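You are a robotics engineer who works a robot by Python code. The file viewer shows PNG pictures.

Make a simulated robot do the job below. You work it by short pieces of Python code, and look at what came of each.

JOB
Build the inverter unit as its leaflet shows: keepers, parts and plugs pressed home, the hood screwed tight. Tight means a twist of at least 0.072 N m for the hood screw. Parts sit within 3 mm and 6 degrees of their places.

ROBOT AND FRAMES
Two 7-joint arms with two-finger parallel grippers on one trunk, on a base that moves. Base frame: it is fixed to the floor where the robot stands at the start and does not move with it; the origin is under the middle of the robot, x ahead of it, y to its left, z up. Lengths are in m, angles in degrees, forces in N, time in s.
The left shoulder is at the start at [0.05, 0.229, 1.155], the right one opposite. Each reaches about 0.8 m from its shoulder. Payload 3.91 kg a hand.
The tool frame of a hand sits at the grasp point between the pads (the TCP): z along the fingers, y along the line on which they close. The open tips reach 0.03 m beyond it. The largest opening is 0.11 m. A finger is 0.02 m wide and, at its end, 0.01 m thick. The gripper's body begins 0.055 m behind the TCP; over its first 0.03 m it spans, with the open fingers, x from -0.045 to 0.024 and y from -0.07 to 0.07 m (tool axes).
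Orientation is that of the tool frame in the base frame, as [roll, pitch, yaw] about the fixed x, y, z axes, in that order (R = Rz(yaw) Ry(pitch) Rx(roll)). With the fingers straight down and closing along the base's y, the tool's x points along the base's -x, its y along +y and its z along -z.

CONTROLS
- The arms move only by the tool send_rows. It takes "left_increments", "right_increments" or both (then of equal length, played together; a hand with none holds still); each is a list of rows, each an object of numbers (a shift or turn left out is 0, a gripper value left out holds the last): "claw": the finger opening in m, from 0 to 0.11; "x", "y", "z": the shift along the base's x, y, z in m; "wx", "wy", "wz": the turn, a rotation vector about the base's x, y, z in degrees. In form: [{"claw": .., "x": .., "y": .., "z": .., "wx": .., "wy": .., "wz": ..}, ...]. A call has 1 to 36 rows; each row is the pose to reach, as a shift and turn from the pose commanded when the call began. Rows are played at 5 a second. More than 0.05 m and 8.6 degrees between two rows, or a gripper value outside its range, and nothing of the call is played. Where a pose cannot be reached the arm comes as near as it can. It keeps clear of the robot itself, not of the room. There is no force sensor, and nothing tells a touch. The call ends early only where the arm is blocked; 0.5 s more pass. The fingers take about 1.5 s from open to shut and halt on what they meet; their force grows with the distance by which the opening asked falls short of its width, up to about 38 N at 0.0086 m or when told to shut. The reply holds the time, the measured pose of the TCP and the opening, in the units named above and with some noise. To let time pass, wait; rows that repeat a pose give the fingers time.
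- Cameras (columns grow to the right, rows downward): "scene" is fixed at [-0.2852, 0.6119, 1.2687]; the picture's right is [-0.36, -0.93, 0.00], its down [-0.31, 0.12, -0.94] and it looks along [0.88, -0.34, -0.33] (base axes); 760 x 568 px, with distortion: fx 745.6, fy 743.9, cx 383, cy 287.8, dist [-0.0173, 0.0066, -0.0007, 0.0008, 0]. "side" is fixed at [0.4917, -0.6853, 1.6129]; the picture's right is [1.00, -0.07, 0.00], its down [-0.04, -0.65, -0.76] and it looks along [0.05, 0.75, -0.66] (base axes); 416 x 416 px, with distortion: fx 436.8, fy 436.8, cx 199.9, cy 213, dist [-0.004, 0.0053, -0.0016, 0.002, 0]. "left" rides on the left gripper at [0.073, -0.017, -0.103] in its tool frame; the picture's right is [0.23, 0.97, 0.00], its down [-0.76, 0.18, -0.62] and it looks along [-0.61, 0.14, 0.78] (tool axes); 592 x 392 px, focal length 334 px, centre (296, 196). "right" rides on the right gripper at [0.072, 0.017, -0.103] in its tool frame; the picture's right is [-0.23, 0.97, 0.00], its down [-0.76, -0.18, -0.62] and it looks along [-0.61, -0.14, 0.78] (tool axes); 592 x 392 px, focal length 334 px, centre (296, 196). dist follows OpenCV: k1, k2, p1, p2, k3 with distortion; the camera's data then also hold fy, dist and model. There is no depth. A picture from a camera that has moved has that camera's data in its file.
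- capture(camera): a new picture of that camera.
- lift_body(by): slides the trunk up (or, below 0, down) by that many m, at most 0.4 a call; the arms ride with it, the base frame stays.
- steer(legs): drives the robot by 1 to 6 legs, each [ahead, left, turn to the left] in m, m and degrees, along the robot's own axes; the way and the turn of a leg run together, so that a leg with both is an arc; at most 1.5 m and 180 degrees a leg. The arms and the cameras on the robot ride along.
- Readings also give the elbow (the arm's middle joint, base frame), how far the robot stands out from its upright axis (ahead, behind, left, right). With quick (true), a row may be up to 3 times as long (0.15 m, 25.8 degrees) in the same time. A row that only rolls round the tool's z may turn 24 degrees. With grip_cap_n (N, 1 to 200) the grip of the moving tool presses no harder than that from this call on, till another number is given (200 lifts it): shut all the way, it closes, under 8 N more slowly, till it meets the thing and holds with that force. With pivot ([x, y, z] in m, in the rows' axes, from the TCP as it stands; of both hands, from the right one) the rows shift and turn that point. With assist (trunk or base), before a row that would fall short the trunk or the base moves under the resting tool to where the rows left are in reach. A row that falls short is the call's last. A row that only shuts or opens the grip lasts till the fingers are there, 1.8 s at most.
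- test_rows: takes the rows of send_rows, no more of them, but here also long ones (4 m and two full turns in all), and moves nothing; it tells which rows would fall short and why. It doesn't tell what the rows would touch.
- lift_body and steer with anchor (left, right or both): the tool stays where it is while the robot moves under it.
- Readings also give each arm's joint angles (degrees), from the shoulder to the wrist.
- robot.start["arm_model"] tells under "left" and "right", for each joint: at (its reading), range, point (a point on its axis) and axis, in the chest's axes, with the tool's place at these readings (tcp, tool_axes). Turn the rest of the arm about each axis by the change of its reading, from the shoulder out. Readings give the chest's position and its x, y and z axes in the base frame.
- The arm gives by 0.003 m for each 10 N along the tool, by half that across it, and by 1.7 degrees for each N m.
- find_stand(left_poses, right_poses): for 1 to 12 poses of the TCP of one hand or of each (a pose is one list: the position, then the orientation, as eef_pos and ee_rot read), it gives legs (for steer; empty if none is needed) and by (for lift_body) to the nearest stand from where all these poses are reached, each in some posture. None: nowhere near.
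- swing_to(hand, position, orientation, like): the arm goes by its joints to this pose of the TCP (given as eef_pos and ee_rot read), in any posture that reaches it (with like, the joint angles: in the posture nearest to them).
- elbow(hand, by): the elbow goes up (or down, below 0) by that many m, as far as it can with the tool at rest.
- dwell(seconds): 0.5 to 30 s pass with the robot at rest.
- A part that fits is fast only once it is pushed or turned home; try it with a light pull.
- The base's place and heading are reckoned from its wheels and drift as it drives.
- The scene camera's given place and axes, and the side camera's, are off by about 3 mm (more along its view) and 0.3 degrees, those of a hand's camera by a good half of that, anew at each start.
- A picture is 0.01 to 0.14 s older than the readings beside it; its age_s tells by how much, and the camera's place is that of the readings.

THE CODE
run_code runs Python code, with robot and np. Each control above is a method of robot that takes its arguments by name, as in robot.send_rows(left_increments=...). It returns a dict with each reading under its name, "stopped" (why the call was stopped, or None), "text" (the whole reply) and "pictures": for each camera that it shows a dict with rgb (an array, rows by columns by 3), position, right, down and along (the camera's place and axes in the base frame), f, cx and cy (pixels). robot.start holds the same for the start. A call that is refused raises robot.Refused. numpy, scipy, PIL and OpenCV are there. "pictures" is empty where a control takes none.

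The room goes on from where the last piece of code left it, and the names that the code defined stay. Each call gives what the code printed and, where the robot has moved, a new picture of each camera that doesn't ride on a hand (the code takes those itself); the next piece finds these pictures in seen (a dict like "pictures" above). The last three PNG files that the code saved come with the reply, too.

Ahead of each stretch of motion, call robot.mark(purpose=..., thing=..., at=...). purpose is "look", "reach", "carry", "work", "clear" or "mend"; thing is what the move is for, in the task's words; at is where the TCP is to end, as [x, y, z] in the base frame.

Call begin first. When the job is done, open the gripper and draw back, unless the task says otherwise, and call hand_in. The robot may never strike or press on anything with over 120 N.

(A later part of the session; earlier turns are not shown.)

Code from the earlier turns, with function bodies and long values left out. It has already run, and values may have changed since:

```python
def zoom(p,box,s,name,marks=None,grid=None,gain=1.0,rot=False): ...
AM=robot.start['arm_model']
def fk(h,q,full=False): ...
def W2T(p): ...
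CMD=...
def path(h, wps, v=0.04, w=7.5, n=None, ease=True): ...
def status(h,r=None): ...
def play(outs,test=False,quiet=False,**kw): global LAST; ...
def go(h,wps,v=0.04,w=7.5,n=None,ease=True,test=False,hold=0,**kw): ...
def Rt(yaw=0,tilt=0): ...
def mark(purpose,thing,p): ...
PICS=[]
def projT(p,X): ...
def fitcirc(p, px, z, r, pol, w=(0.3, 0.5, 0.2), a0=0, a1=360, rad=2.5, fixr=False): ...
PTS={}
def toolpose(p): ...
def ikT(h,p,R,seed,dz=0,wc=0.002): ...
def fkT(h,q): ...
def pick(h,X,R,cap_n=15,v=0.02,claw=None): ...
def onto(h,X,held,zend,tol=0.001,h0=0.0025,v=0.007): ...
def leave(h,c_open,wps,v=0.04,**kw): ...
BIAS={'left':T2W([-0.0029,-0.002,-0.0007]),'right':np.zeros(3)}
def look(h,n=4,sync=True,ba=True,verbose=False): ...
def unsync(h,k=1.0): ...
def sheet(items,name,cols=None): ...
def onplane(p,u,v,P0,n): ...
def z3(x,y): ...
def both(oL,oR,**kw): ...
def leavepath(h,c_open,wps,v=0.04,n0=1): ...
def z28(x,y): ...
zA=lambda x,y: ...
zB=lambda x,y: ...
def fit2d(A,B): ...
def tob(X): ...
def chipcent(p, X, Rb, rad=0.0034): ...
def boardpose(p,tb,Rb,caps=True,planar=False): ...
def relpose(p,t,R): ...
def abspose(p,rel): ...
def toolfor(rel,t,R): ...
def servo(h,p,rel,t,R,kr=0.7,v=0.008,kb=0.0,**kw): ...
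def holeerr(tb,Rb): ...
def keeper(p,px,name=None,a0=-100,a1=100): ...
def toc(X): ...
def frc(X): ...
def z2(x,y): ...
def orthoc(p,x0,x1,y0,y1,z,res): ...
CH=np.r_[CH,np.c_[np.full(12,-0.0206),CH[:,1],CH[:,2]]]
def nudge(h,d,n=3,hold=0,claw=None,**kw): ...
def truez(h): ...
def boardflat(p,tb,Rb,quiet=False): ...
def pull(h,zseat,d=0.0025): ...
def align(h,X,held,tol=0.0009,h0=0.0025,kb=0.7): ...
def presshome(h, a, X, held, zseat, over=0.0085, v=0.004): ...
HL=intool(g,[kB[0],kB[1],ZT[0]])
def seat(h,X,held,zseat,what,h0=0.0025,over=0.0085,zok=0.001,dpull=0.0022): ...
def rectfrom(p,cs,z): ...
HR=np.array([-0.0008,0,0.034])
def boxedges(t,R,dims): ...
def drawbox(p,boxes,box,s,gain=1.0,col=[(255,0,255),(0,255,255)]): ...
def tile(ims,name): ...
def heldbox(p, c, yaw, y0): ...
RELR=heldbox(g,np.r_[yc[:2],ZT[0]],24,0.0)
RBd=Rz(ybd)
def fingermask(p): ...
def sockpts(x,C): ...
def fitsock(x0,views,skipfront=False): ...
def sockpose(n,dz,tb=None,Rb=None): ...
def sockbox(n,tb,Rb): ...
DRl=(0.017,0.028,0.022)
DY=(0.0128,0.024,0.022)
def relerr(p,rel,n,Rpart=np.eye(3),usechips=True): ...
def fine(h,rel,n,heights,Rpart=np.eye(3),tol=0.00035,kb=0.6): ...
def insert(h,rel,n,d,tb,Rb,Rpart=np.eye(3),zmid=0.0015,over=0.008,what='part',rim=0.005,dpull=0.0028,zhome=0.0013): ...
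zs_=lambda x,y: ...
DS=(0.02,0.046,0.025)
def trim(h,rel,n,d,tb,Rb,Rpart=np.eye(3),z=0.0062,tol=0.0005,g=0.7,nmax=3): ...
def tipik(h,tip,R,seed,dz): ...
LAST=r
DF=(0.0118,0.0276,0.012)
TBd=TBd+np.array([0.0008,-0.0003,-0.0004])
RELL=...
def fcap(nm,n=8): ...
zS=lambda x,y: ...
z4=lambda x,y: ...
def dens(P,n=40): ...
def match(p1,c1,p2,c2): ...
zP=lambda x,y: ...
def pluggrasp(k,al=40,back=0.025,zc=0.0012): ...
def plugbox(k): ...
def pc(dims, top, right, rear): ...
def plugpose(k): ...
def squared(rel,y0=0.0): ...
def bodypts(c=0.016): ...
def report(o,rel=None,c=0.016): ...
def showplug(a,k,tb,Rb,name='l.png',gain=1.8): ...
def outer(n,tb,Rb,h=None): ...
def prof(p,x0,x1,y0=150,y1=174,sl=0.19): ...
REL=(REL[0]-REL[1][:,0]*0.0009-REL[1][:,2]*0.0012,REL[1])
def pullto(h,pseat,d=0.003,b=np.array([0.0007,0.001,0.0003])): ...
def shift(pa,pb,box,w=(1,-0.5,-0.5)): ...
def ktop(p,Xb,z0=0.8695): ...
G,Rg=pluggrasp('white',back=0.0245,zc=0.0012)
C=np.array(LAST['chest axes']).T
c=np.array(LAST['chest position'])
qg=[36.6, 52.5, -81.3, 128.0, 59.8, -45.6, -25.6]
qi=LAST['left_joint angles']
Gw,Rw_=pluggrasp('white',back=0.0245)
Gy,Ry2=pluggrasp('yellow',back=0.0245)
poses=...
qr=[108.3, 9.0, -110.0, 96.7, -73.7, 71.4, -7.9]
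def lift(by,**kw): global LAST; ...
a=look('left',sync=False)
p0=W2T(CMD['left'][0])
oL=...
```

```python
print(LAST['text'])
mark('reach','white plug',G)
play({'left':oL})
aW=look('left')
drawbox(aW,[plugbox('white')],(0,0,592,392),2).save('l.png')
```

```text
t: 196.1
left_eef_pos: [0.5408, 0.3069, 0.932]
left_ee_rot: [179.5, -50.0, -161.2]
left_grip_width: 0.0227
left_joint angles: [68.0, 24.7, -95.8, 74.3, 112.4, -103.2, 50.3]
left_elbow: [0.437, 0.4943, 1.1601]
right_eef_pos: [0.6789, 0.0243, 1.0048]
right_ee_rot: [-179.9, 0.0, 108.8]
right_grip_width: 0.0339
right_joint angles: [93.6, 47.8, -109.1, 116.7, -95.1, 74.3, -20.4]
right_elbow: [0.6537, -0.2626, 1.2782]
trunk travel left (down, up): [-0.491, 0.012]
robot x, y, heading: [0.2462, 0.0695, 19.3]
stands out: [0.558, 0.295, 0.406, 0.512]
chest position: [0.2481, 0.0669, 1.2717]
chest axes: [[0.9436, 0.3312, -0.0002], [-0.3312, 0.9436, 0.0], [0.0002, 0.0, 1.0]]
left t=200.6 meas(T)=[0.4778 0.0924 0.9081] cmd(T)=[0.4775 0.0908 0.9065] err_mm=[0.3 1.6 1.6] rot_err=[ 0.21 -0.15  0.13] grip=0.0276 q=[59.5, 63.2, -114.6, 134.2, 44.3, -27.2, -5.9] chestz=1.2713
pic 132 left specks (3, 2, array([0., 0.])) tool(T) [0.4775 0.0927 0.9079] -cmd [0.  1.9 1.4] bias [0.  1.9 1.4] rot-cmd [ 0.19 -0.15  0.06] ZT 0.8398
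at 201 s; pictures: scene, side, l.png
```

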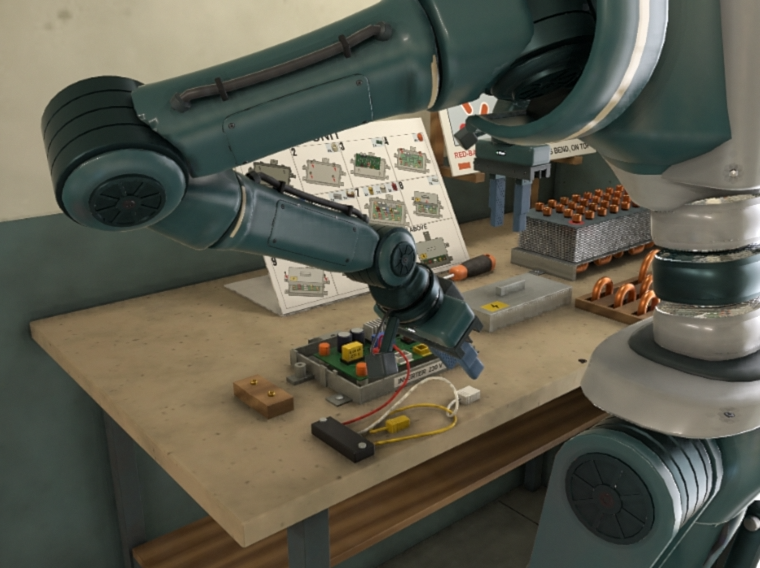

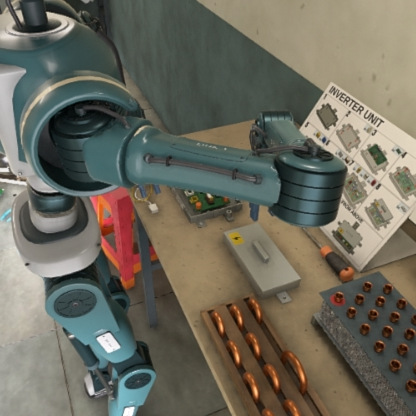

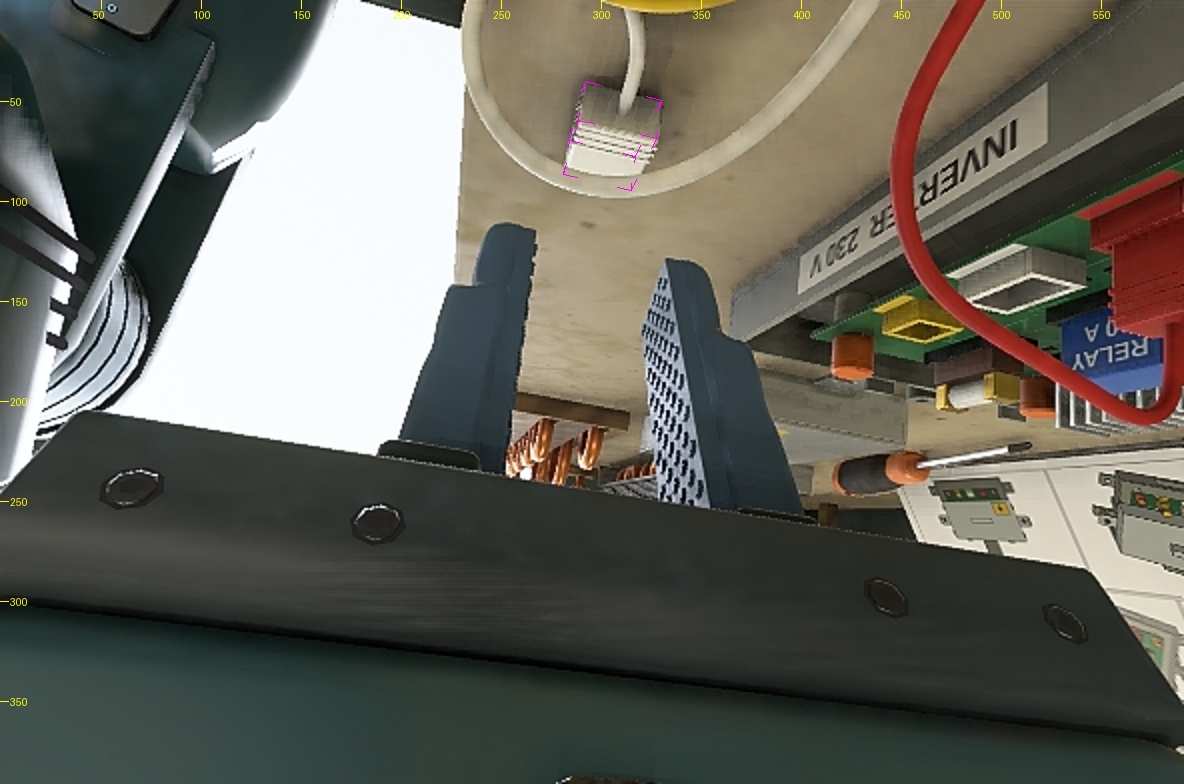

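```python
KFR=np.array([0.5852,0.0086,0.8912]);KBR=np.array([0.6650,0.0082,0.8914])
mark('mend','front-right keeper',KFR)
go('right',[([0.597,-0.03,0.945],Rt(-90,0),0.025),(KFR+[0,0,0.019],None,0.025)],v=0.04)
a=look('right')
zoom(a,(0,0,592,392),2,'r.png',marks=projT(a,[[KFR[0],KFR[1],0.871],[KBR[0],KBR[1],0.871]]))
print(ktop(a,[-0.04,-0.068],0.872)[1],ktop(a,[0.04,-0.068],0.872)[1])
```

```text
right t=202.5 meas(T)=[0.5835 0.0085 0.9119] cmd(T)=[0.5852 0.0086 0.9102] err_mm=[-1.7 -0.1  1.7] rot_err=[-0.2  0.2  0.1] grip=0.0252 q=[78.4, 8.8, -110.5, 102.5, -106.6, 71.5, 8.9] chestz=1.2729
pic 133 right specks (31, 24, array([0.4, 0.4])) tool(T) [0.5843 0.0085 0.9122] -cmd [-0.9 -0.1  2. ] bias [-0.9 -0.1  2. ] rot-cmd [-0.2   0.15  0.  ] ZT 0.8398
[0.5853 0.0093 0.872 ] [0.6648 0.0081 0.872 ]
at 203 s; pictures: scene, side, r.png
```

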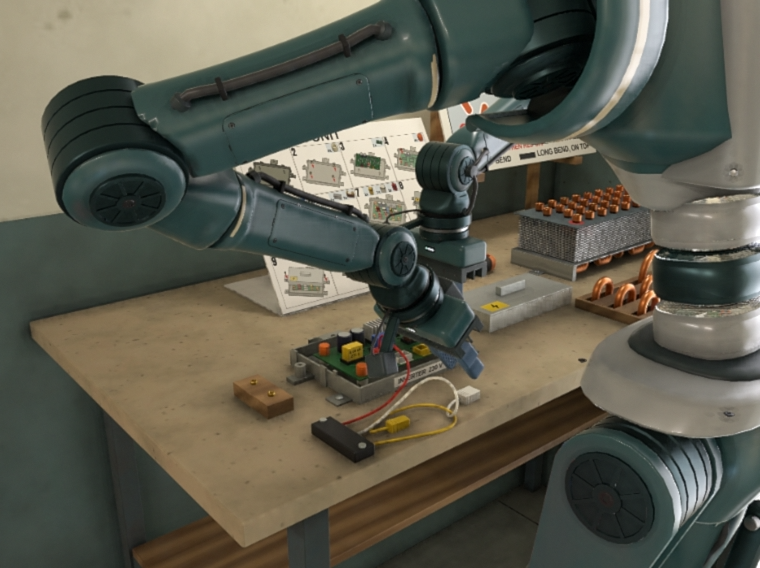

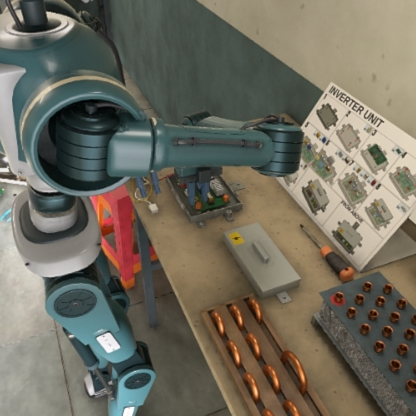

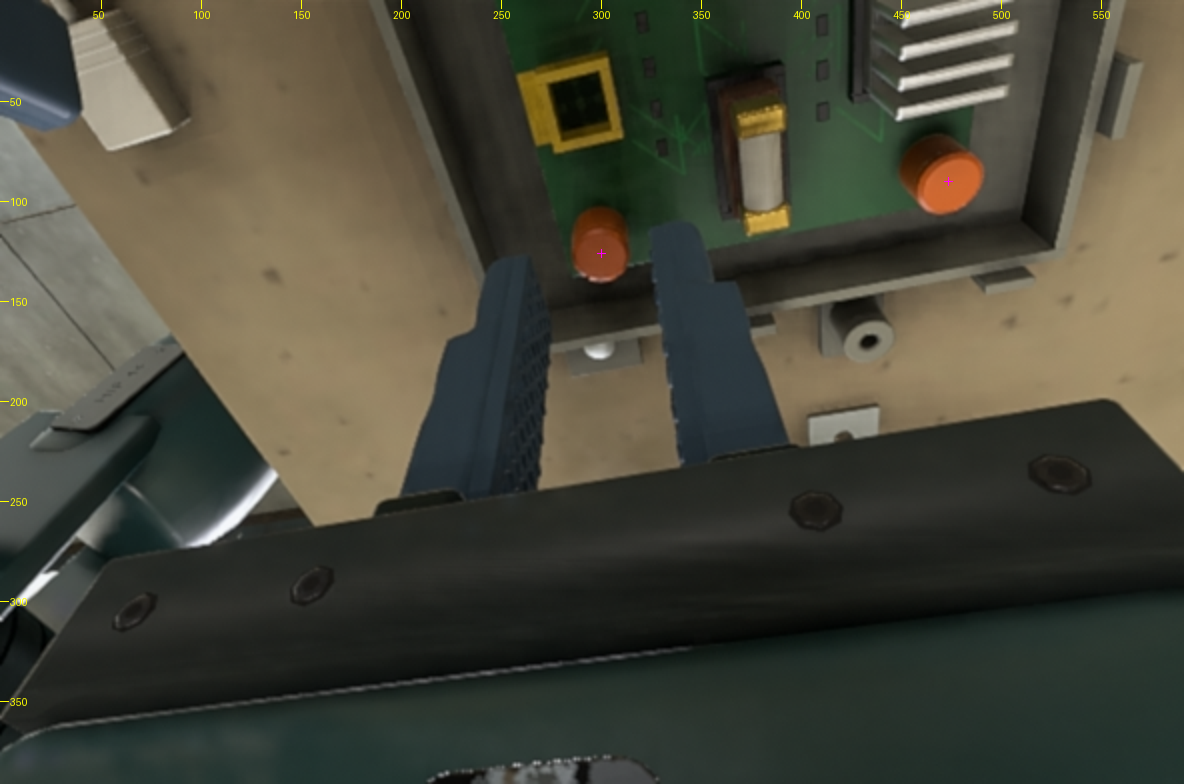

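```python
pick('right',[0.5852,0.0088,0.8922],None,cap_n=38,v=0.012)
a=look('right');zs=toolpose(a)[0][2];aL0=look('left',sync=False)
nudge('right',[0,0,0.0028+BIAS['right'][2]*0.5],n=2)
a=look('right');print('rose',(toolpose(a)[0][2]-zs)*1000);aL1=look('left',sync=False)
sheet([(aL0,(395,140,455,205),9),(aL1,(395,140,455,205),9)],'l.png')
```

```text
right t=204.2 meas(T)=[0.5854 0.0088 0.8928] cmd(T)=[0.5852 0.0088 0.8922] err_mm=[0.2 0.  0.6] rot_err=[-0.1  0.2  0.1] grip=0.0127 q=[76.3, 8.1, -111.9, 99.9, -108.3, 69.8, 8.0] chestz=1.2729
pic 134 right specks (17, 16, array([0.5, 0.7])) tool(T) [0.5858 0.0092 0.8921] -cmd [ 0.6  0.4 -0.1] bias [-0.3  0.3  1.9] rot-cmd [-0.11  0.22  0.04] ZT 0.8398
pic 135 left specks (3, 1, array([0., 0.])) tool(T) [0.4777 0.0922 0.9079] -cmd [ 0.2 -0.6 -0. ] bias [0.2 1.4 1.4] rot-cmd [ 0.29 -0.07  0.18] ZT 0.8398
right t=204.8 meas(T)=[0.5856 0.0087 0.894 ] cmd(T)=[0.5858 0.0092 0.8959] err_mm=[-0.1 -0.5 -1.9] rot_err=[-0.1  0.2  0.1] grip=0.0127 q=[76.5, 8.3, -111.7, 100.3, -108.2, 70.0, 8.2] chestz=1.2729
pic 136 right specks (20, 18, array([-0. , -0.5])) tool(T) [0.5858 0.009  0.8943] -cmd [ 0.  -0.2 -1.6] bias [-0.3  0.   0.4] rot-cmd [-0.17  0.19  0.  ] ZT 0.8398
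rose 2.2096573086904936
pic 137 left specks (3, 3, array([-0.2,  0.4])) tool(T) [0.4776 0.0921 0.9079] -cmd [ 0.1 -0.6  0. ] bias [0.1 1.3 1.4] rot-cmd [ 0.29 -0.07  0.16] ZT 0.8399
at 205 s; pictures: scene, side, l.png
```

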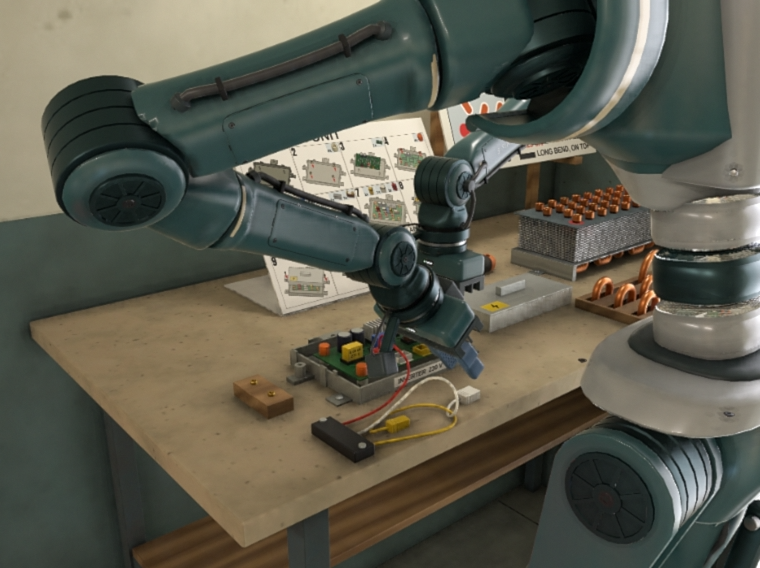

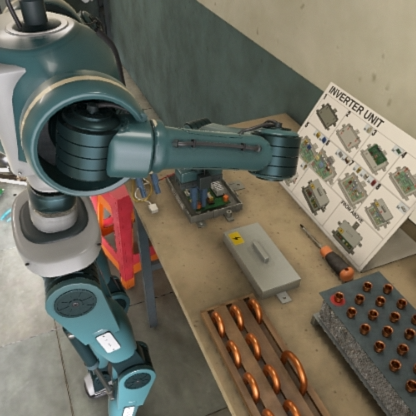

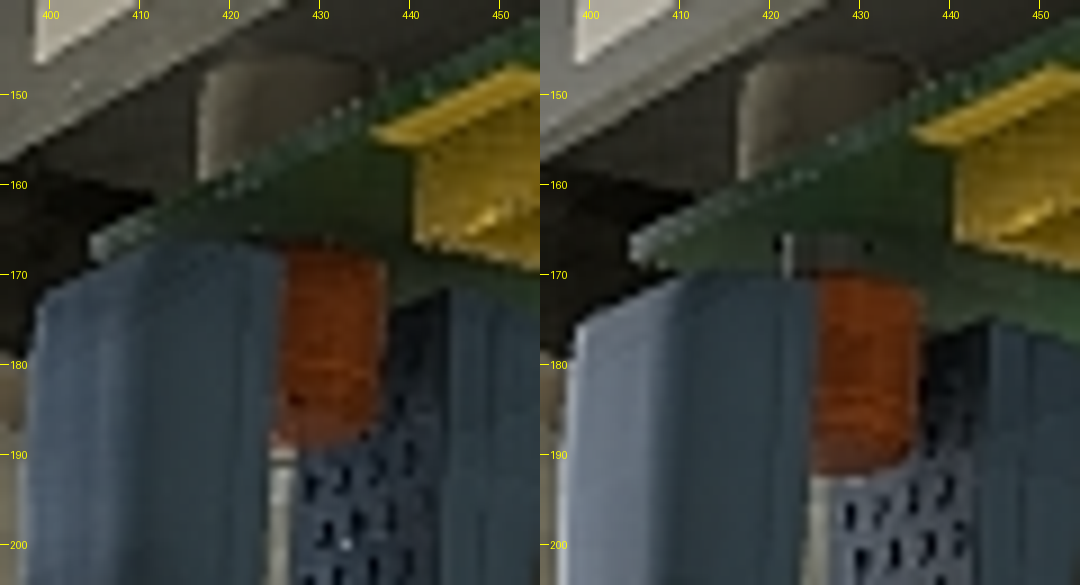

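```python
a0=PICS[134];tp0=toolpose(a0)[0]
nudge('right',[0,0,0.9048-toolpose(a)[0][2]],n=2)
a=look('right');aL1=look('left',sync=False)
print('lateral shift since seat',((toolpose(a)[0]-tp0)*1000).round(2))
sheet([(aL1,(395,140,455,215),9),(a,(265,100,335,175),9)],'l.png')
```

```text
right t=205.6 meas(T)=[0.5848 0.0076 0.9066] cmd(T)=[0.5858 0.009  0.9048] err_mm=[-1.  -1.4  1.8] rot_err=[-0.1  0.2  0.1] grip=0.0127 q=[77.6, 8.8, -111.0, 101.7, -107.4, 70.9, 8.5] chestz=1.2729
pic 138 right specks (20, 14, array([1.7, 0.7])) tool(T) [0.5854 0.0078 0.9052] -cmd [-0.4 -1.2  0.4] bias [-0.7 -1.1  0.8] rot-cmd [-0.15  0.11  0.02] ZT 0.8398
pic 139 left specks (3, 3, array([-0.3,  0.4])) tool(T) [0.4776 0.0921 0.9078] -cmd [ 0.1 -0.7 -0.1] bias [0.2 1.3 1.3] rot-cmd [ 0.28 -0.06  0.17] ZT 0.8399
lateral shift since seat [-0.36 -1.4  13.08]
at 206 s; pictures: scene, side, l.png
```

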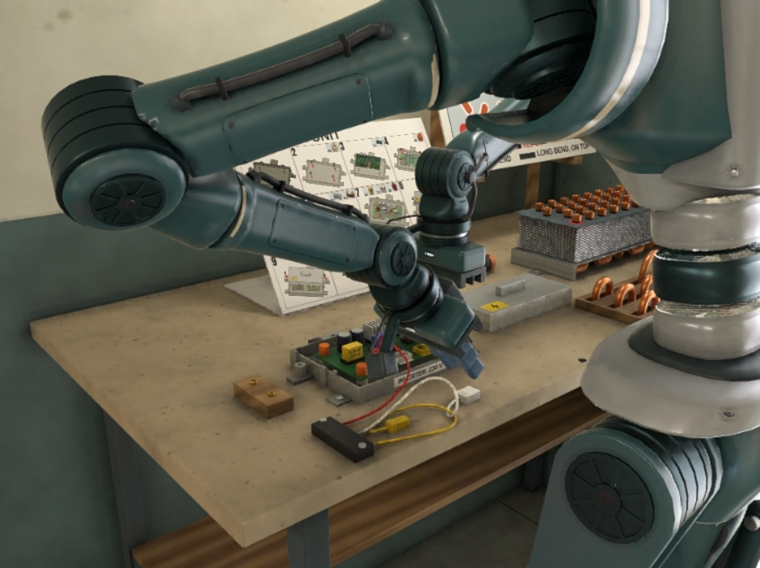

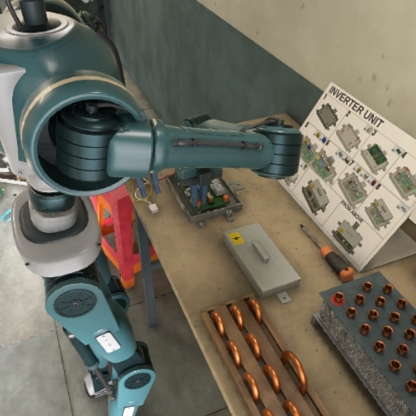

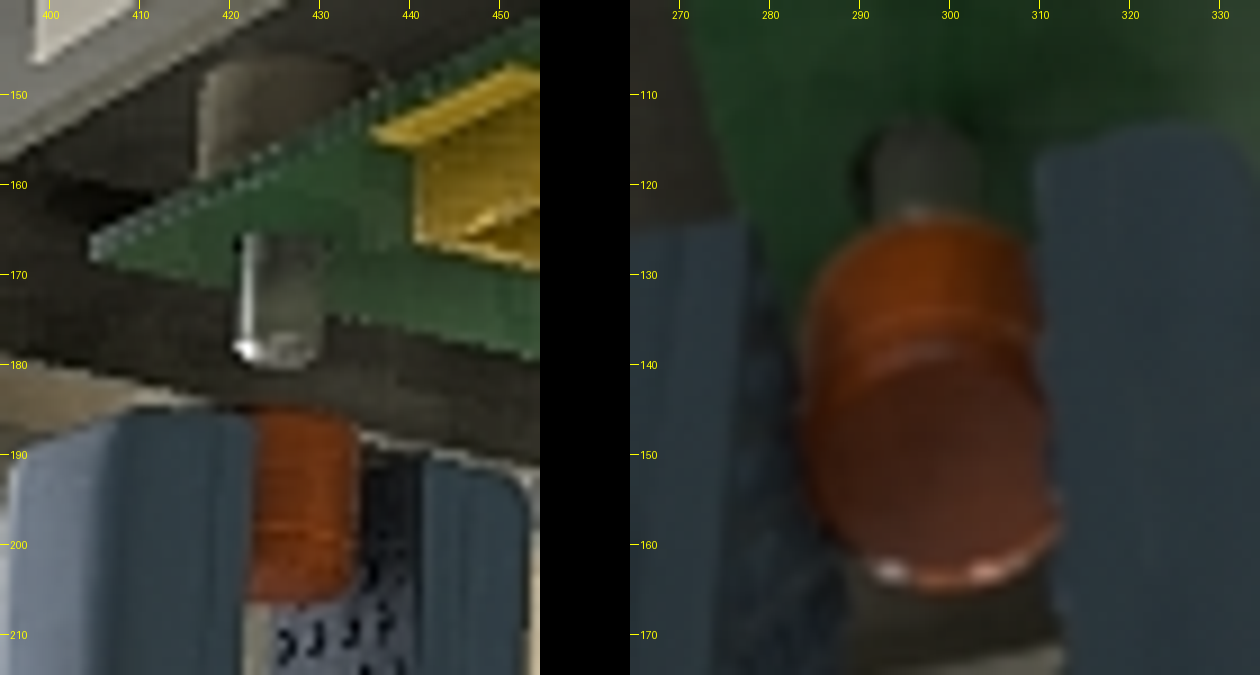

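```python
def repress(h,tp0,b0,over=0.0115,dpull=0.0022):
    # tp0: tool place with the part seated, b0: free bias there
    unsync(h);T0=tp0-b0
    go(h,[(T0+[0,0,0.0045],None,None)],n=3,ease=False,quiet=True)
    a=look(h);dz=toolpose(a)[0][2]-tp0[2];print('height',round(dz*1000,1))
    if dz>0.007: print('caught on the pin');return a,False
    unsync(h);go(h,[(T0-[0,0,over],None,None)],n=5,ease=False,hold=1)
    a=look(h);zs=toolpose(a)[0][2];print('pressed: height',round((zs-tp0[2])*1000,1))
    unsync(h);go(h,[([T0[0],T0[1],zs+dpull],None,None)],n=4,ease=False)
    a=look(h);rose=toolpose(a)[0][2]-zs;print('rose',round(rose*1000,2));return a,bool(rose<0.001)
a,ok=repress('right',tp0,np.array([-0.0003,0.0003,0.0012]));print(ok)
aL1=look('left',sync=False)
sheet([(aL0,(395,140,455,205),9),(aL1,(395,140,455,205),9)],'l.png')
```

```text
pic 140 right specks (21, 18, array([-1.2, -0.3])) tool(T) [0.5857 0.0091 0.897 ] -cmd [-0.4  0.2  1.6] bias [-0.4  0.2  1.6] rot-cmd [-0.13  0.23  0.03] ZT 0.8399
height 4.9
right t=207.9 meas(T)=[0.5849 0.0096 0.8903] cmd(T)=[0.5861 0.0089 0.8794] err_mm=[-1.2  0.7 10.9] rot_err=[-0.2  0.2  0.1] grip=0.0127 q=[75.9, 7.9, -111.9, 99.3, -108.4, 69.9, 7.7] chestz=1.2731
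pic 141 right specks (18, 17, array([ 0.6, -0.4])) tool(T) [0.5852 0.0094 0.8905] -cmd [-0.9  0.4 11.1] bias [-0.9  0.4 11.1] rot-cmd [-0.32  0.16  0.06] ZT 0.8399
pressed: height -1.6
right t=208.9 meas(T)=[0.585  0.0095 0.8902] cmd(T)=[0.5861 0.0089 0.8927] err_mm=[-1.1  0.6 -2.5] rot_err=[0.  0.5 0. ] grip=0.0127 q=[76.0, 8.2, -111.8, 99.8, -108.4, 69.8, 7.9] chestz=1.2717
pic 142 right specks (17, 16, array([-0.4, -0.1])) tool(T) [0.5855 0.0092 0.8905] -cmd [-0.6  0.3 -2.2] bias [-0.6  0.3 -2.2] rot-cmd [-0.13  0.41  0.02] ZT 0.8399
rose 0.04
True
pic 143 left specks (5, 5, array([ 0.2, -0.8])) tool(T) [0.4778 0.0918 0.9078] -cmd [ 0.2 -0.9 -0.1] bias [0.3 1.  1.3] rot-cmd [ 0.3  -0.03  0.14] ZT 0.8398
at 209 s; pictures: scene, side, l.png
```

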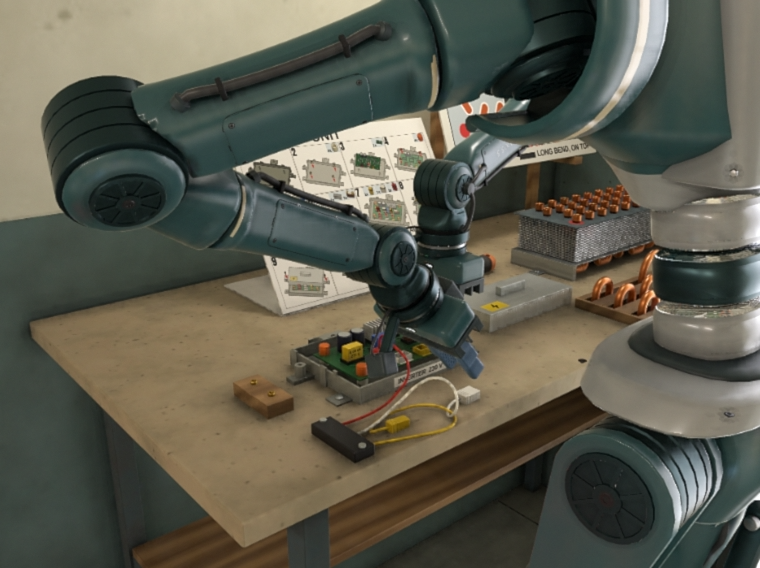

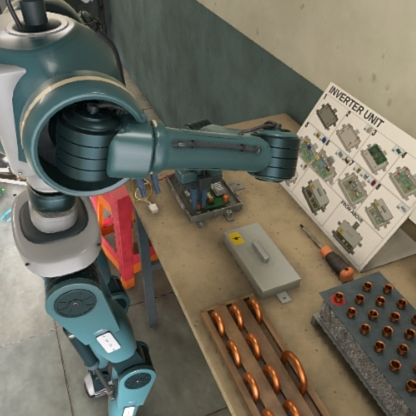

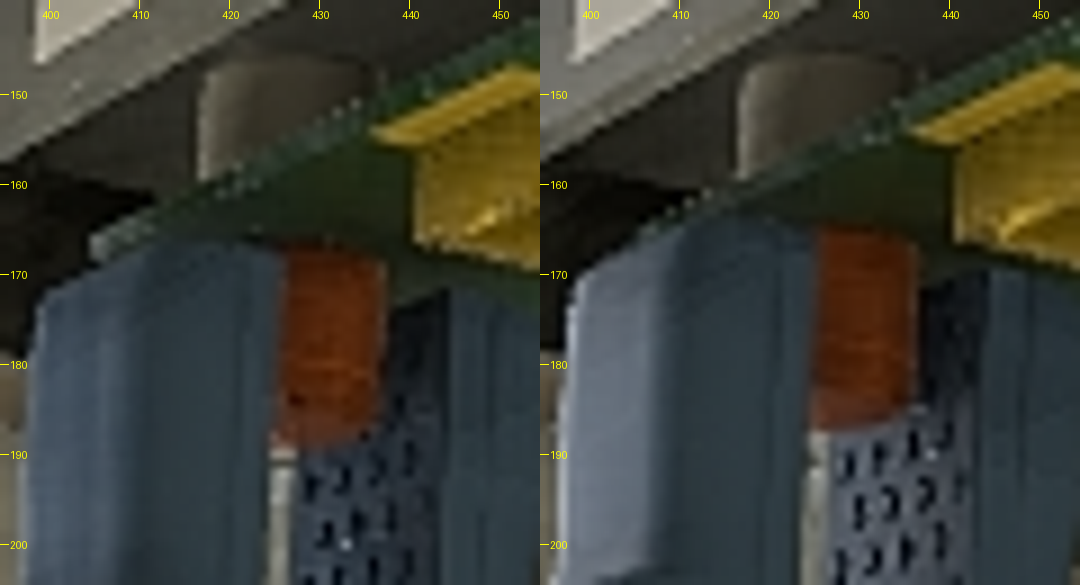

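```python
KP={k:PTS['pin'+k][:2] for k in('FL','BL','FR','BR')}
def kheight(p,k):
    c=W2T(p['position']);X=np.r_[KP[k],0.871];px=projT(p,X)[0]
    if not(15<px[0]<577 and 15<px[1]<195): return None
    if fingermask(p)[int(px[1]),int(px[0])]: return None
    col=p['rgb'][int(px[1]),int(px[0])].astype(float)
    if not(col[0]>1.4*col[1] and col[0]>1.8*col[2]): return None
    az=np.degrees(np.arctan2(*(X-c)[1::-1]))
    f=fitcirc(p,px,X[2],0.007,-1,w=(1,-0.7,-0.7),a0=az-85,a1=az+85,fixr=True,rad=4)
    f=fitcirc(p,f[0],X[2],0.007,-1,w=(1,-0.7,-0.7),a0=az-85,a1=az+85,fixr=True)
    dr=(f[1]-c)/(f[1]-c)[2];s=dr[:2]
    dz=s@(KP[k]-f[1][:2])/(s@s);res=KP[k]-(f[1][:2]+dz*s)
    return round((0.871+dz)*1000,1),round(float(np.hypot(*s)),2),round(float(np.linalg.norm(res))*1000,1),round(f[3],2)
for p in PICS[44:]:
    out={k:kheight(p,k) for k in KP};out={k:v for k,v in out.items() if v and v[1]>0.3 and v[3]<0.35}
    if out: print(p['id'],p['h'][0],p['read']['t'],'; '.join(f"{k} {v[0]:.1f} (sl {v[1]} r {v[2]})" for k,v in out.items()))
```

```text
at 209 s; pictures: none, as the robot has not moved
```

```python
p=PICS[133];X=np.r_[KP['BR'],0.871];px=projT(p,X)[0];print(px,p['rgb'][int(px[1]),int(px[0])],fingermask(p)[int(px[1]),int(px[0])],kheight(p,'BR'),kheight(p,'FR'))
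```

```text
[473.964   91.1733] [203 103  49] True None None
at 209 s; pictures: none, as the robot has not moved
```

```python
def kheight(p,k):
    c=W2T(p['position']);X=np.r_[KP[k],0.871];px=projT(p,X)[0]
    if not(15<px[0]<577 and 15<px[1]<195): return None
    col=p['rgb'][int(px[1]),int(px[0])].astype(float)
    if not(col[0]>1.4*col[1] and col[0]>1.8*col[2]): return None
    az=np.degrees(np.arctan2(*(X-c)[1::-1]))
    f=fitcirc(p,px,X[2],0.007,-1,w=(1,-0.7,-0.7),a0=az-85,a1=az+85,fixr=True,rad=4)
    f=fitcirc(p,f[0],X[2],0.007,-1,w=(1,-0.7,-0.7),a0=az-85,a1=az+85,fixr=True)
    dr=(f[1]-c)/(f[1]-c)[2];s=dr[:2]
    dz=s@(KP[k]-f[1][:2])/(s@s);res=KP[k]-(f[1][:2]+dz*s)
    return round((0.871+dz)*1000,1),round(float(np.hypot(*s)),2),round(float(np.linalg.norm(res))*1000,1),round(f[3],2)
for p in PICS[44:]:
    out={k:kheight(p,k) for k in KP};out={k:v for k,v in out.items() if v and v[1]>0.3 and v[3]<0.35}
    if out: print(p['id'],p['h'][0],p['read']['t'],'; '.join(f"{k} {v[0]:.1f} (sl {v[1]} r {v[2]})" for k,v in out.items()))
```

```text
44 r 85.5 BR 869.2 (sl 0.59 r 0.1)
45 r 86.2 BR 869.2 (sl 0.58 r 0.0)
46 r 86.8 BR 870.8 (sl 0.57 r 0.2)
50 l 93.5 FL 869.9 (sl 0.61 r 0.2)
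51 l 94.4 FL 869.8 (sl 0.61 r 0.5)
57 l 101.7 FL 869.1 (sl 0.62 r 0.0)
58 l 102.5 FL 870.1 (sl 0.71 r 0.0)
59 l 104.1 FL 869.5 (sl 0.77 r 0.2); BL 869.7 (sl 0.61 r 0.0)
60 l 105.0 FL 869.7 (sl 0.77 r 0.2); BL 869.9 (sl 0.6 r 0.1)
63 r 109.1 FL 871.7 (sl 1.24 r 0.1); FR 871.9 (sl 0.57 r 0.8)
64 r 109.6 FL 871.4 (sl 1.23 r 0.2); FR 871.5 (sl 0.55 r 1.0)
65 r 111.2 FR 870.7 (sl 0.59 r 0.3)
67 r 113.3 FL 871.7 (sl 1.2 r 0.2)
68 r 115.5 FR 870.1 (sl 0.59 r 0.2)
69 r 116.6 FR 872.6 (sl 0.59 r 0.6)
70 r 118.1 FL 871.6 (sl 1.22 r 0.1)
71 r 120.5 FR 869.5 (sl 0.59 r 0.1)
72 r 121.4 FR 870.1 (sl 0.6 r 0.1)
87 r 138.3 FR 871.0 (sl 0.87 r 0.4)
88 r 139.2 FR 870.8 (sl 0.93 r 0.3)
89 r 139.7 FR 871.2 (sl 0.92 r 0.4)
90 r 140.4 FR 871.4 (sl 0.93 r 0.6)
91 r 140.8 FR 871.6 (sl 0.93 r 0.4)
92 r 141.3 FR 871.8 (sl 0.94 r 0.4)
93 r 141.6 FR 871.5 (sl 0.94 r 0.4)
94 r 142.6 FR 871.5 (sl 0.96 r 0.4)
96 r 144.6 FR 871.4 (sl 0.97 r 0.1)
99 l 152.6 FR 870.7 (sl 0.93 r 0.1)
100 l 153.1 FR 870.6 (sl 0.94 r 0.1)
101 l 153.7 FR 870.7 (sl 0.95 r 0.1)
102 l 154.1 FR 870.8 (sl 0.95 r 0.1)
103 l 154.9 FR 870.7 (sl 0.96 r 0.0)
104 l 155.9 FR 870.7 (sl 0.98 r 0.0)
105 l 156.8 FR 870.6 (sl 0.98 r 0.0)
110 l 171.8 FR 870.4 (sl 0.64 r 0.2); BR 870.9 (sl 0.75 r 0.3)
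111 l 172.5 FR 870.3 (sl 0.66 r 0.0); BR 870.9 (sl 0.77 r 0.1)
112 l 173.3 FR 870.4 (sl 0.7 r 0.0); BR 870.8 (sl 0.81 r 0.2)
113 l 174.3 FR 870.3 (sl 0.7 r 0.1); BR 870.9 (sl 0.82 r 0.2)
114 l 175.3 FR 870.6 (sl 0.7 r 0.0); BR 872.7 (sl 0.82 r 0.6)
115 l 175.3 FR 871.8 (sl 0.71 r 0.3); BR 872.0 (sl 0.81 r 0.0)
120 l 185.6 FR 870.5 (sl 0.65 r 0.1)
121 l 186.4 FL 869.2 (sl 0.49 r 0.2); FR 872.4 (sl 0.7 r 0.2)
122 l 187.3 FL 869.2 (sl 0.51 r 0.2); FR 870.8 (sl 0.72 r 0.2)
123 l 188.2 FL 869.0 (sl 0.5 r 0.3); FR 870.7 (sl 0.71 r 0.1)
124 l 189.3 FL 869.2 (sl 0.49 r 0.1); FR 870.7 (sl 0.69 r 0.0)
125 l 189.7 FL 869.3 (sl 0.49 r 0.3); FR 870.8 (sl 0.69 r 0.0)
126 l 190.6 FL 869.1 (sl 0.5 r 0.2); FR 870.6 (sl 0.71 r 0.2)
127 l 191.4 FL 869.3 (sl 0.52 r 0.1); FR 871.0 (sl 0.73 r 0.2)
128 l 191.9 FL 869.4 (sl 0.52 r 0.1); FR 871.1 (sl 0.74 r 0.1)
129 l 192.8 FL 869.8 (sl 0.5 r 0.4); FR 873.6 (sl 0.73 r 0.3)
130 l 194.0 FL 869.4 (sl 0.53 r 0.3); FR 870.9 (sl 0.75 r 0.1)
131 l 196.1 FR 870.6 (sl 0.57 r 0.1)
133 r 202.5 FR 870.2 (sl 0.51 r 0.1); BR 871.4 (sl 0.67 r 0.0)
134 r 204.2 FR 870.6 (sl 0.6 r 0.7); BR 871.6 (sl 0.78 r 0.0)
136 r 204.8 FR 873.5 (sl 0.6 r 0.7); BR 871.4 (sl 0.76 r 0.1)
138 r 205.6 BR 871.7 (sl 0.7 r 0.1)
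140 r 206.7 FR 876.2 (sl 0.6 r 0.4); BR 871.4 (sl 0.75 r 0.0)
141 r 207.9 FR 869.2 (sl 0.6 r 0.1); BR 871.2 (sl 0.79 r 0.2)
142 r 208.9 FR 869.5 (sl 0.6 r 0.4); BR 871.8 (sl 0.79 r 0.1)
at 209 s; pictures: none, as the robot has not moved
```

```python
mark('clear','front-right keeper',[0.5855,0.009,0.915])
unsync('right');p0=W2T(CMD['right'][0])
o=path('right',[([p0[0],p0[1],0.8890],None,None)],n=2,ease=False);o+=[o[-1],(o[-1][0],o[-1][1],0.025)]
play({'right':o})
a=look('right');print({k:kheight(a,k) for k in KP})
aL2=look('left',sync=False)
sheet([(aL0,(395,140,455,205),7),(aL1,(395,140,455,205),7),(aL2,(395,140,455,205),7)],'l.png')
```

```text
right t=210.0 meas(T)=[0.5847 0.0073 0.8891] cmd(T)=[0.5861 0.0089 0.889 ] err_mm=[-1.3 -1.6  0.1] rot_err=[-0.1  0.1 -0. ] grip=0.0247 q=[75.9, 8.3, -111.9, 99.7, -108.7, 69.6, 7.8] chestz=1.2721
pic 144 right specks (19, 16, array([0.8, 0.5])) tool(T) [0.5864 0.0084 0.8896] -cmd [ 0.3 -0.5  0.6] bias [ 0.3 -0.5  0.6] rot-cmd [-0.05  0.18 -0.  ] ZT 0.8398
{'FL': None, 'BL': None, 'FR': (np.float64(869.3), 0.6, 0.1, 0.14), 'BR': (np.float64(871.4), 0.78, 0.2, 0.17)}
pic 145 left specks (4, 4, array([ 0.1, -0.7])) tool(T) [0.4776 0.0921 0.9078] -cmd [ 0.1 -0.7 -0.1] bias [0.1 1.3 1.3] rot-cmd [ 0.31 -0.04  0.14] ZT 0.8398
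at 210 s; pictures: scene, side, l.png
```

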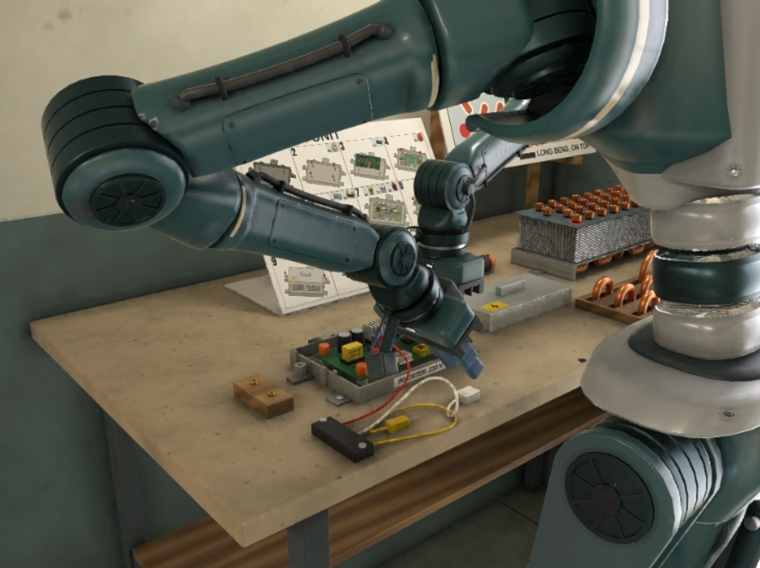

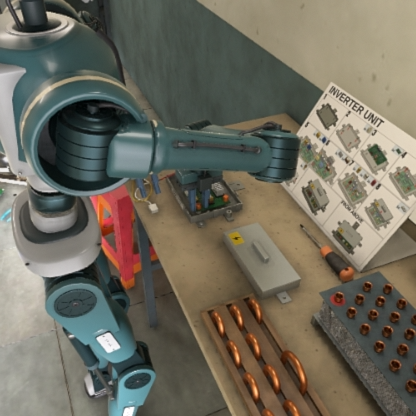

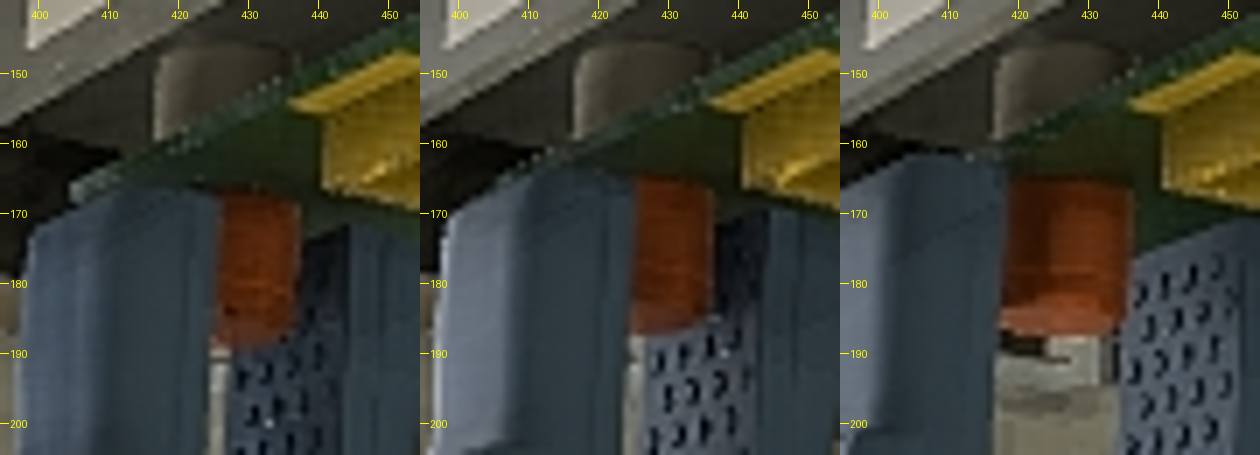

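```python
print(DY,DRl,DS,DF,RELR,RELL)
sheet([(PICS[i],(255,85,345,200),3.3,dict(gain=1.3)) for i in(84,95,104,113)]+[(PICS[i],(255,85,345,200),3.3,dict(gain=1.3)) for i in(85,96,105,114)],'l.png',cols=4)
sheet([(PICS[117],(480,140,592,225),5.5,dict(gain=1.3)),(PICS[132],(455,140,592,225),4.5,dict(gain=1.3))],'l2.png')
zoom(PICS[144],(330,0,540,130),5.5,'r.png',gain=1.3)
```

```text
(0.0128, 0.024, 0.022) (0.017, 0.028, 0.022) (0.02, 0.046, 0.025) (0.0118, 0.0276, 0.012) (array([-0.0022,  0.    ,  0.0394]), array([[ 0.9855,  0.    ,  0.1694],
       [ 0.    , -1.    ,  0.    ],
       [ 0.1694, -0.    , -0.9855]])) (array([ 0.0001, -0.0002,  0.038 ]), array([[-0.    ,  1.    , -0.0026],
       [ 1.    ,  0.    ,  0.    ],
       [ 0.    , -0.0026, -1.    ]]))
at 210 s; pictures: l.png, l2.png, r.png
```

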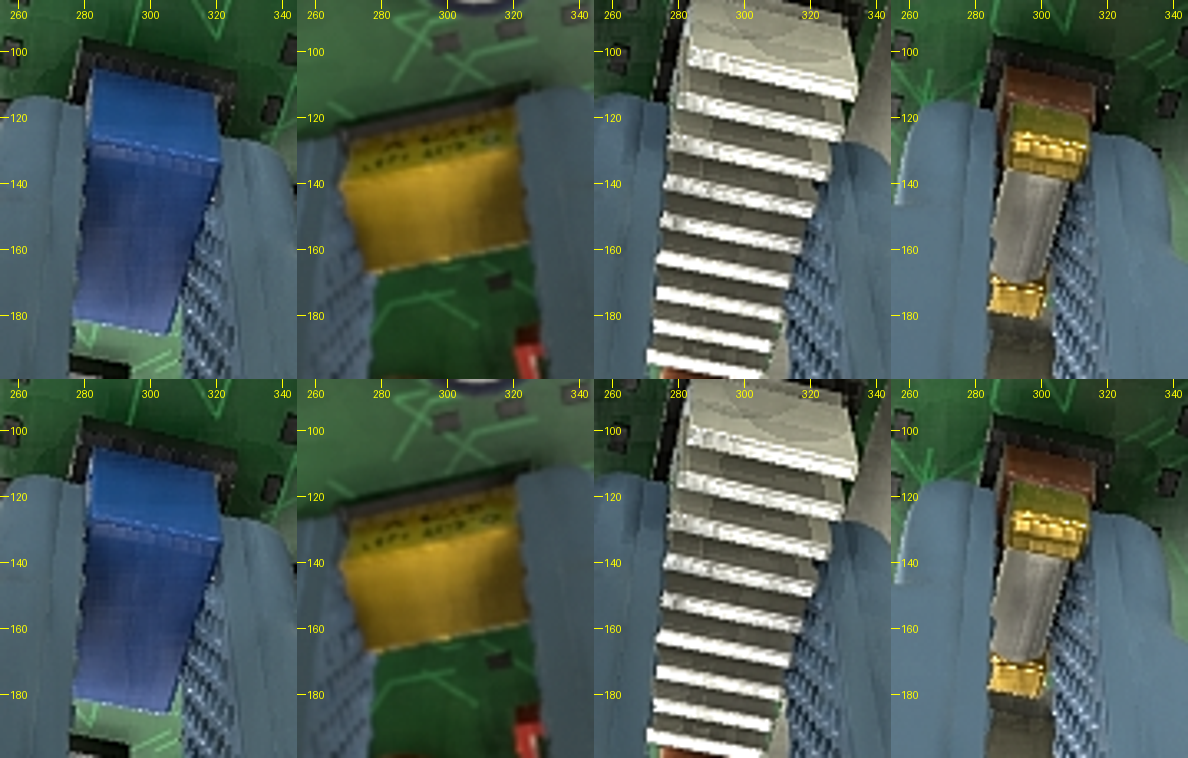

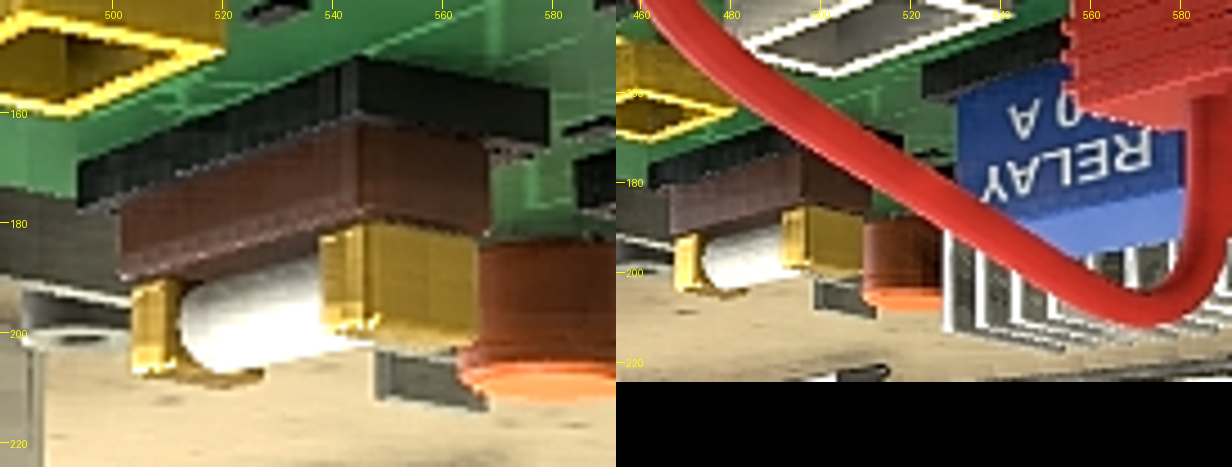

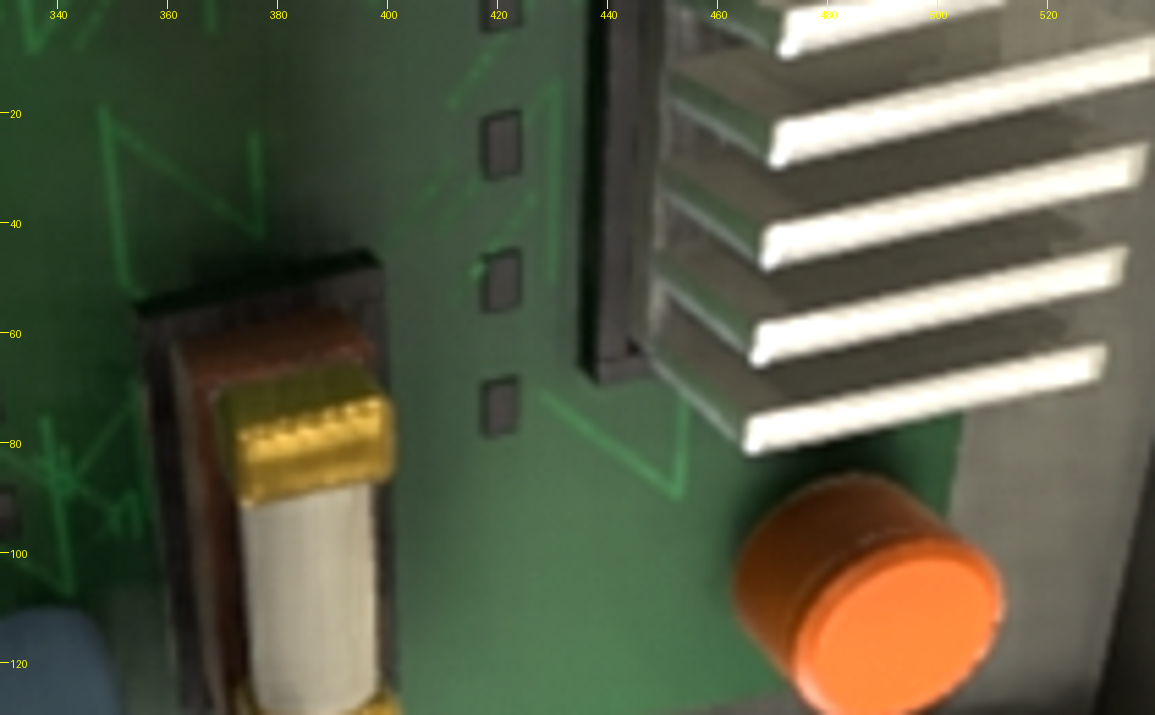

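```python
BP={}
def bpose(p):
    if p['id'] not in BP:
        nn=sum(chipcent(p,TBd+RBd@X,RBd) is not None for X in CH)
        BP[p['id']]=boardflat(p,TBd,RBd,True) if nn>=5 else None
    return BP[p['id']]
for i in list(range(79,106))+list(range(110,146)):
    b=bpose(PICS[i]);print(i,None if b is None else ((b[0]-TBd)*1000).round(1),end='; ')
def partview(i,n,dims,dz=0.0006,s=5,m=12,ref=None):
    p=PICS[i];b=bpose(p) or bpose(PICS[ref]);t,R=sockpose(n,dz,*b);V,E=boxedges(t,R,dims);px=projT(p,V)
    x0,y0=np.maximum(px.min(0)-m,0).astype(int);x1,y1=np.minimum(px.max(0)+m,[592,392]).astype(int)
    return drawbox(p,[(t,R,dims)],(int(x0),int(y0),int(x1),int(y1)),s,gain=1.3)
tile([partview(i,'relay',DRl,ref=130) for i in(84,104,128)],'l.png')
tile([partview(i,'relay',DRl,ref=130) for i in(95,113,145)],'l2.png')
```

```text
79 [-0.5 -0.1  0.8]; 80 [-0.4 -0.1  0.9]; 81 [-0.4 -0.1  0.7]; 82 [-0.5 -0.1  0.9]; 83 [-0.4 -0.1  0.9]; 84 [-0.1 -0.4  0.7]; 85 [ 0.2 -0.1  1.6]; 86 None; 87 [-0.2 -0.1  0.5]; 88 [-0.3  0.   0.2]; 89 [-0.5 -0.2  0.4]; 90 [-0.4 -0.1  0.5]; 91 [-0.3 -0.3  0.7]; 92 [-0.3 -0.2  0.9]; 93 [-0.3 -0.2  0.7]; 94 [-0.3 -0.2  0.9]; 95 [-0.4  0.2  0.9]; 96 [-0.1  0.3  1.2]; 97 None; 98 None; 99 [0.  0.3 0.6]; 100 [-0.   0.4  0.6]; 101 [0.  0.3 0.6]; 102 [-0.1  0.3  0.7]; 103 [0.1 0.1 0.7]; 104 [ 0.2 -0.3  0.5]; 105 [ 0.2 -0.3  1.2]; 110 [ 0.2 -0.   0.7]; 111 [ 0.2 -0.   0.8]; 112 [0.2 0.5 0.7]; 113 [0.2 0.5 0.5]; 114 [0.2 1.  1.4]; 115 [0.3 0.5 1.8]; 116 None; 117 None; 118 None; 119 None; 120 [0.1 1.  0.7]; 121 [-0.1  0.8  0.4]; 122 [0.  0.9 0.4]; 123 [-0.9  0.9  0.7]; 124 [-1.1  0.8  0.4]; 125 [-1.1  0.8  0.5]; 126 [-1.3  0.8  0.3]; 127 [-1.3  0.5  0.3]; 128 [-1.2  0.5  0.5]; 129 [-0.8  0.9  4.2]; 130 [-1.2  0.8  0.3]; 131 [-1.2  0.8  0.4]; 132 None; 133 [-1.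   0.9  0.5]; 134 [-0.9  0.9  0.8]; 135 None; 136 [-0.9  0.9  0.6]; 137 None; 138 [-0.8  1.   0.9]; 139 None; 140 [-0.8  0.8  0.5]; 141 [-1.1  0.9  0.5]; 142 [-0.8  0.8  0.6]; 143 None; 144 [-1.   0.9  0.7]; 145 None;
at 210 s; pictures: l.png, l2.png
```

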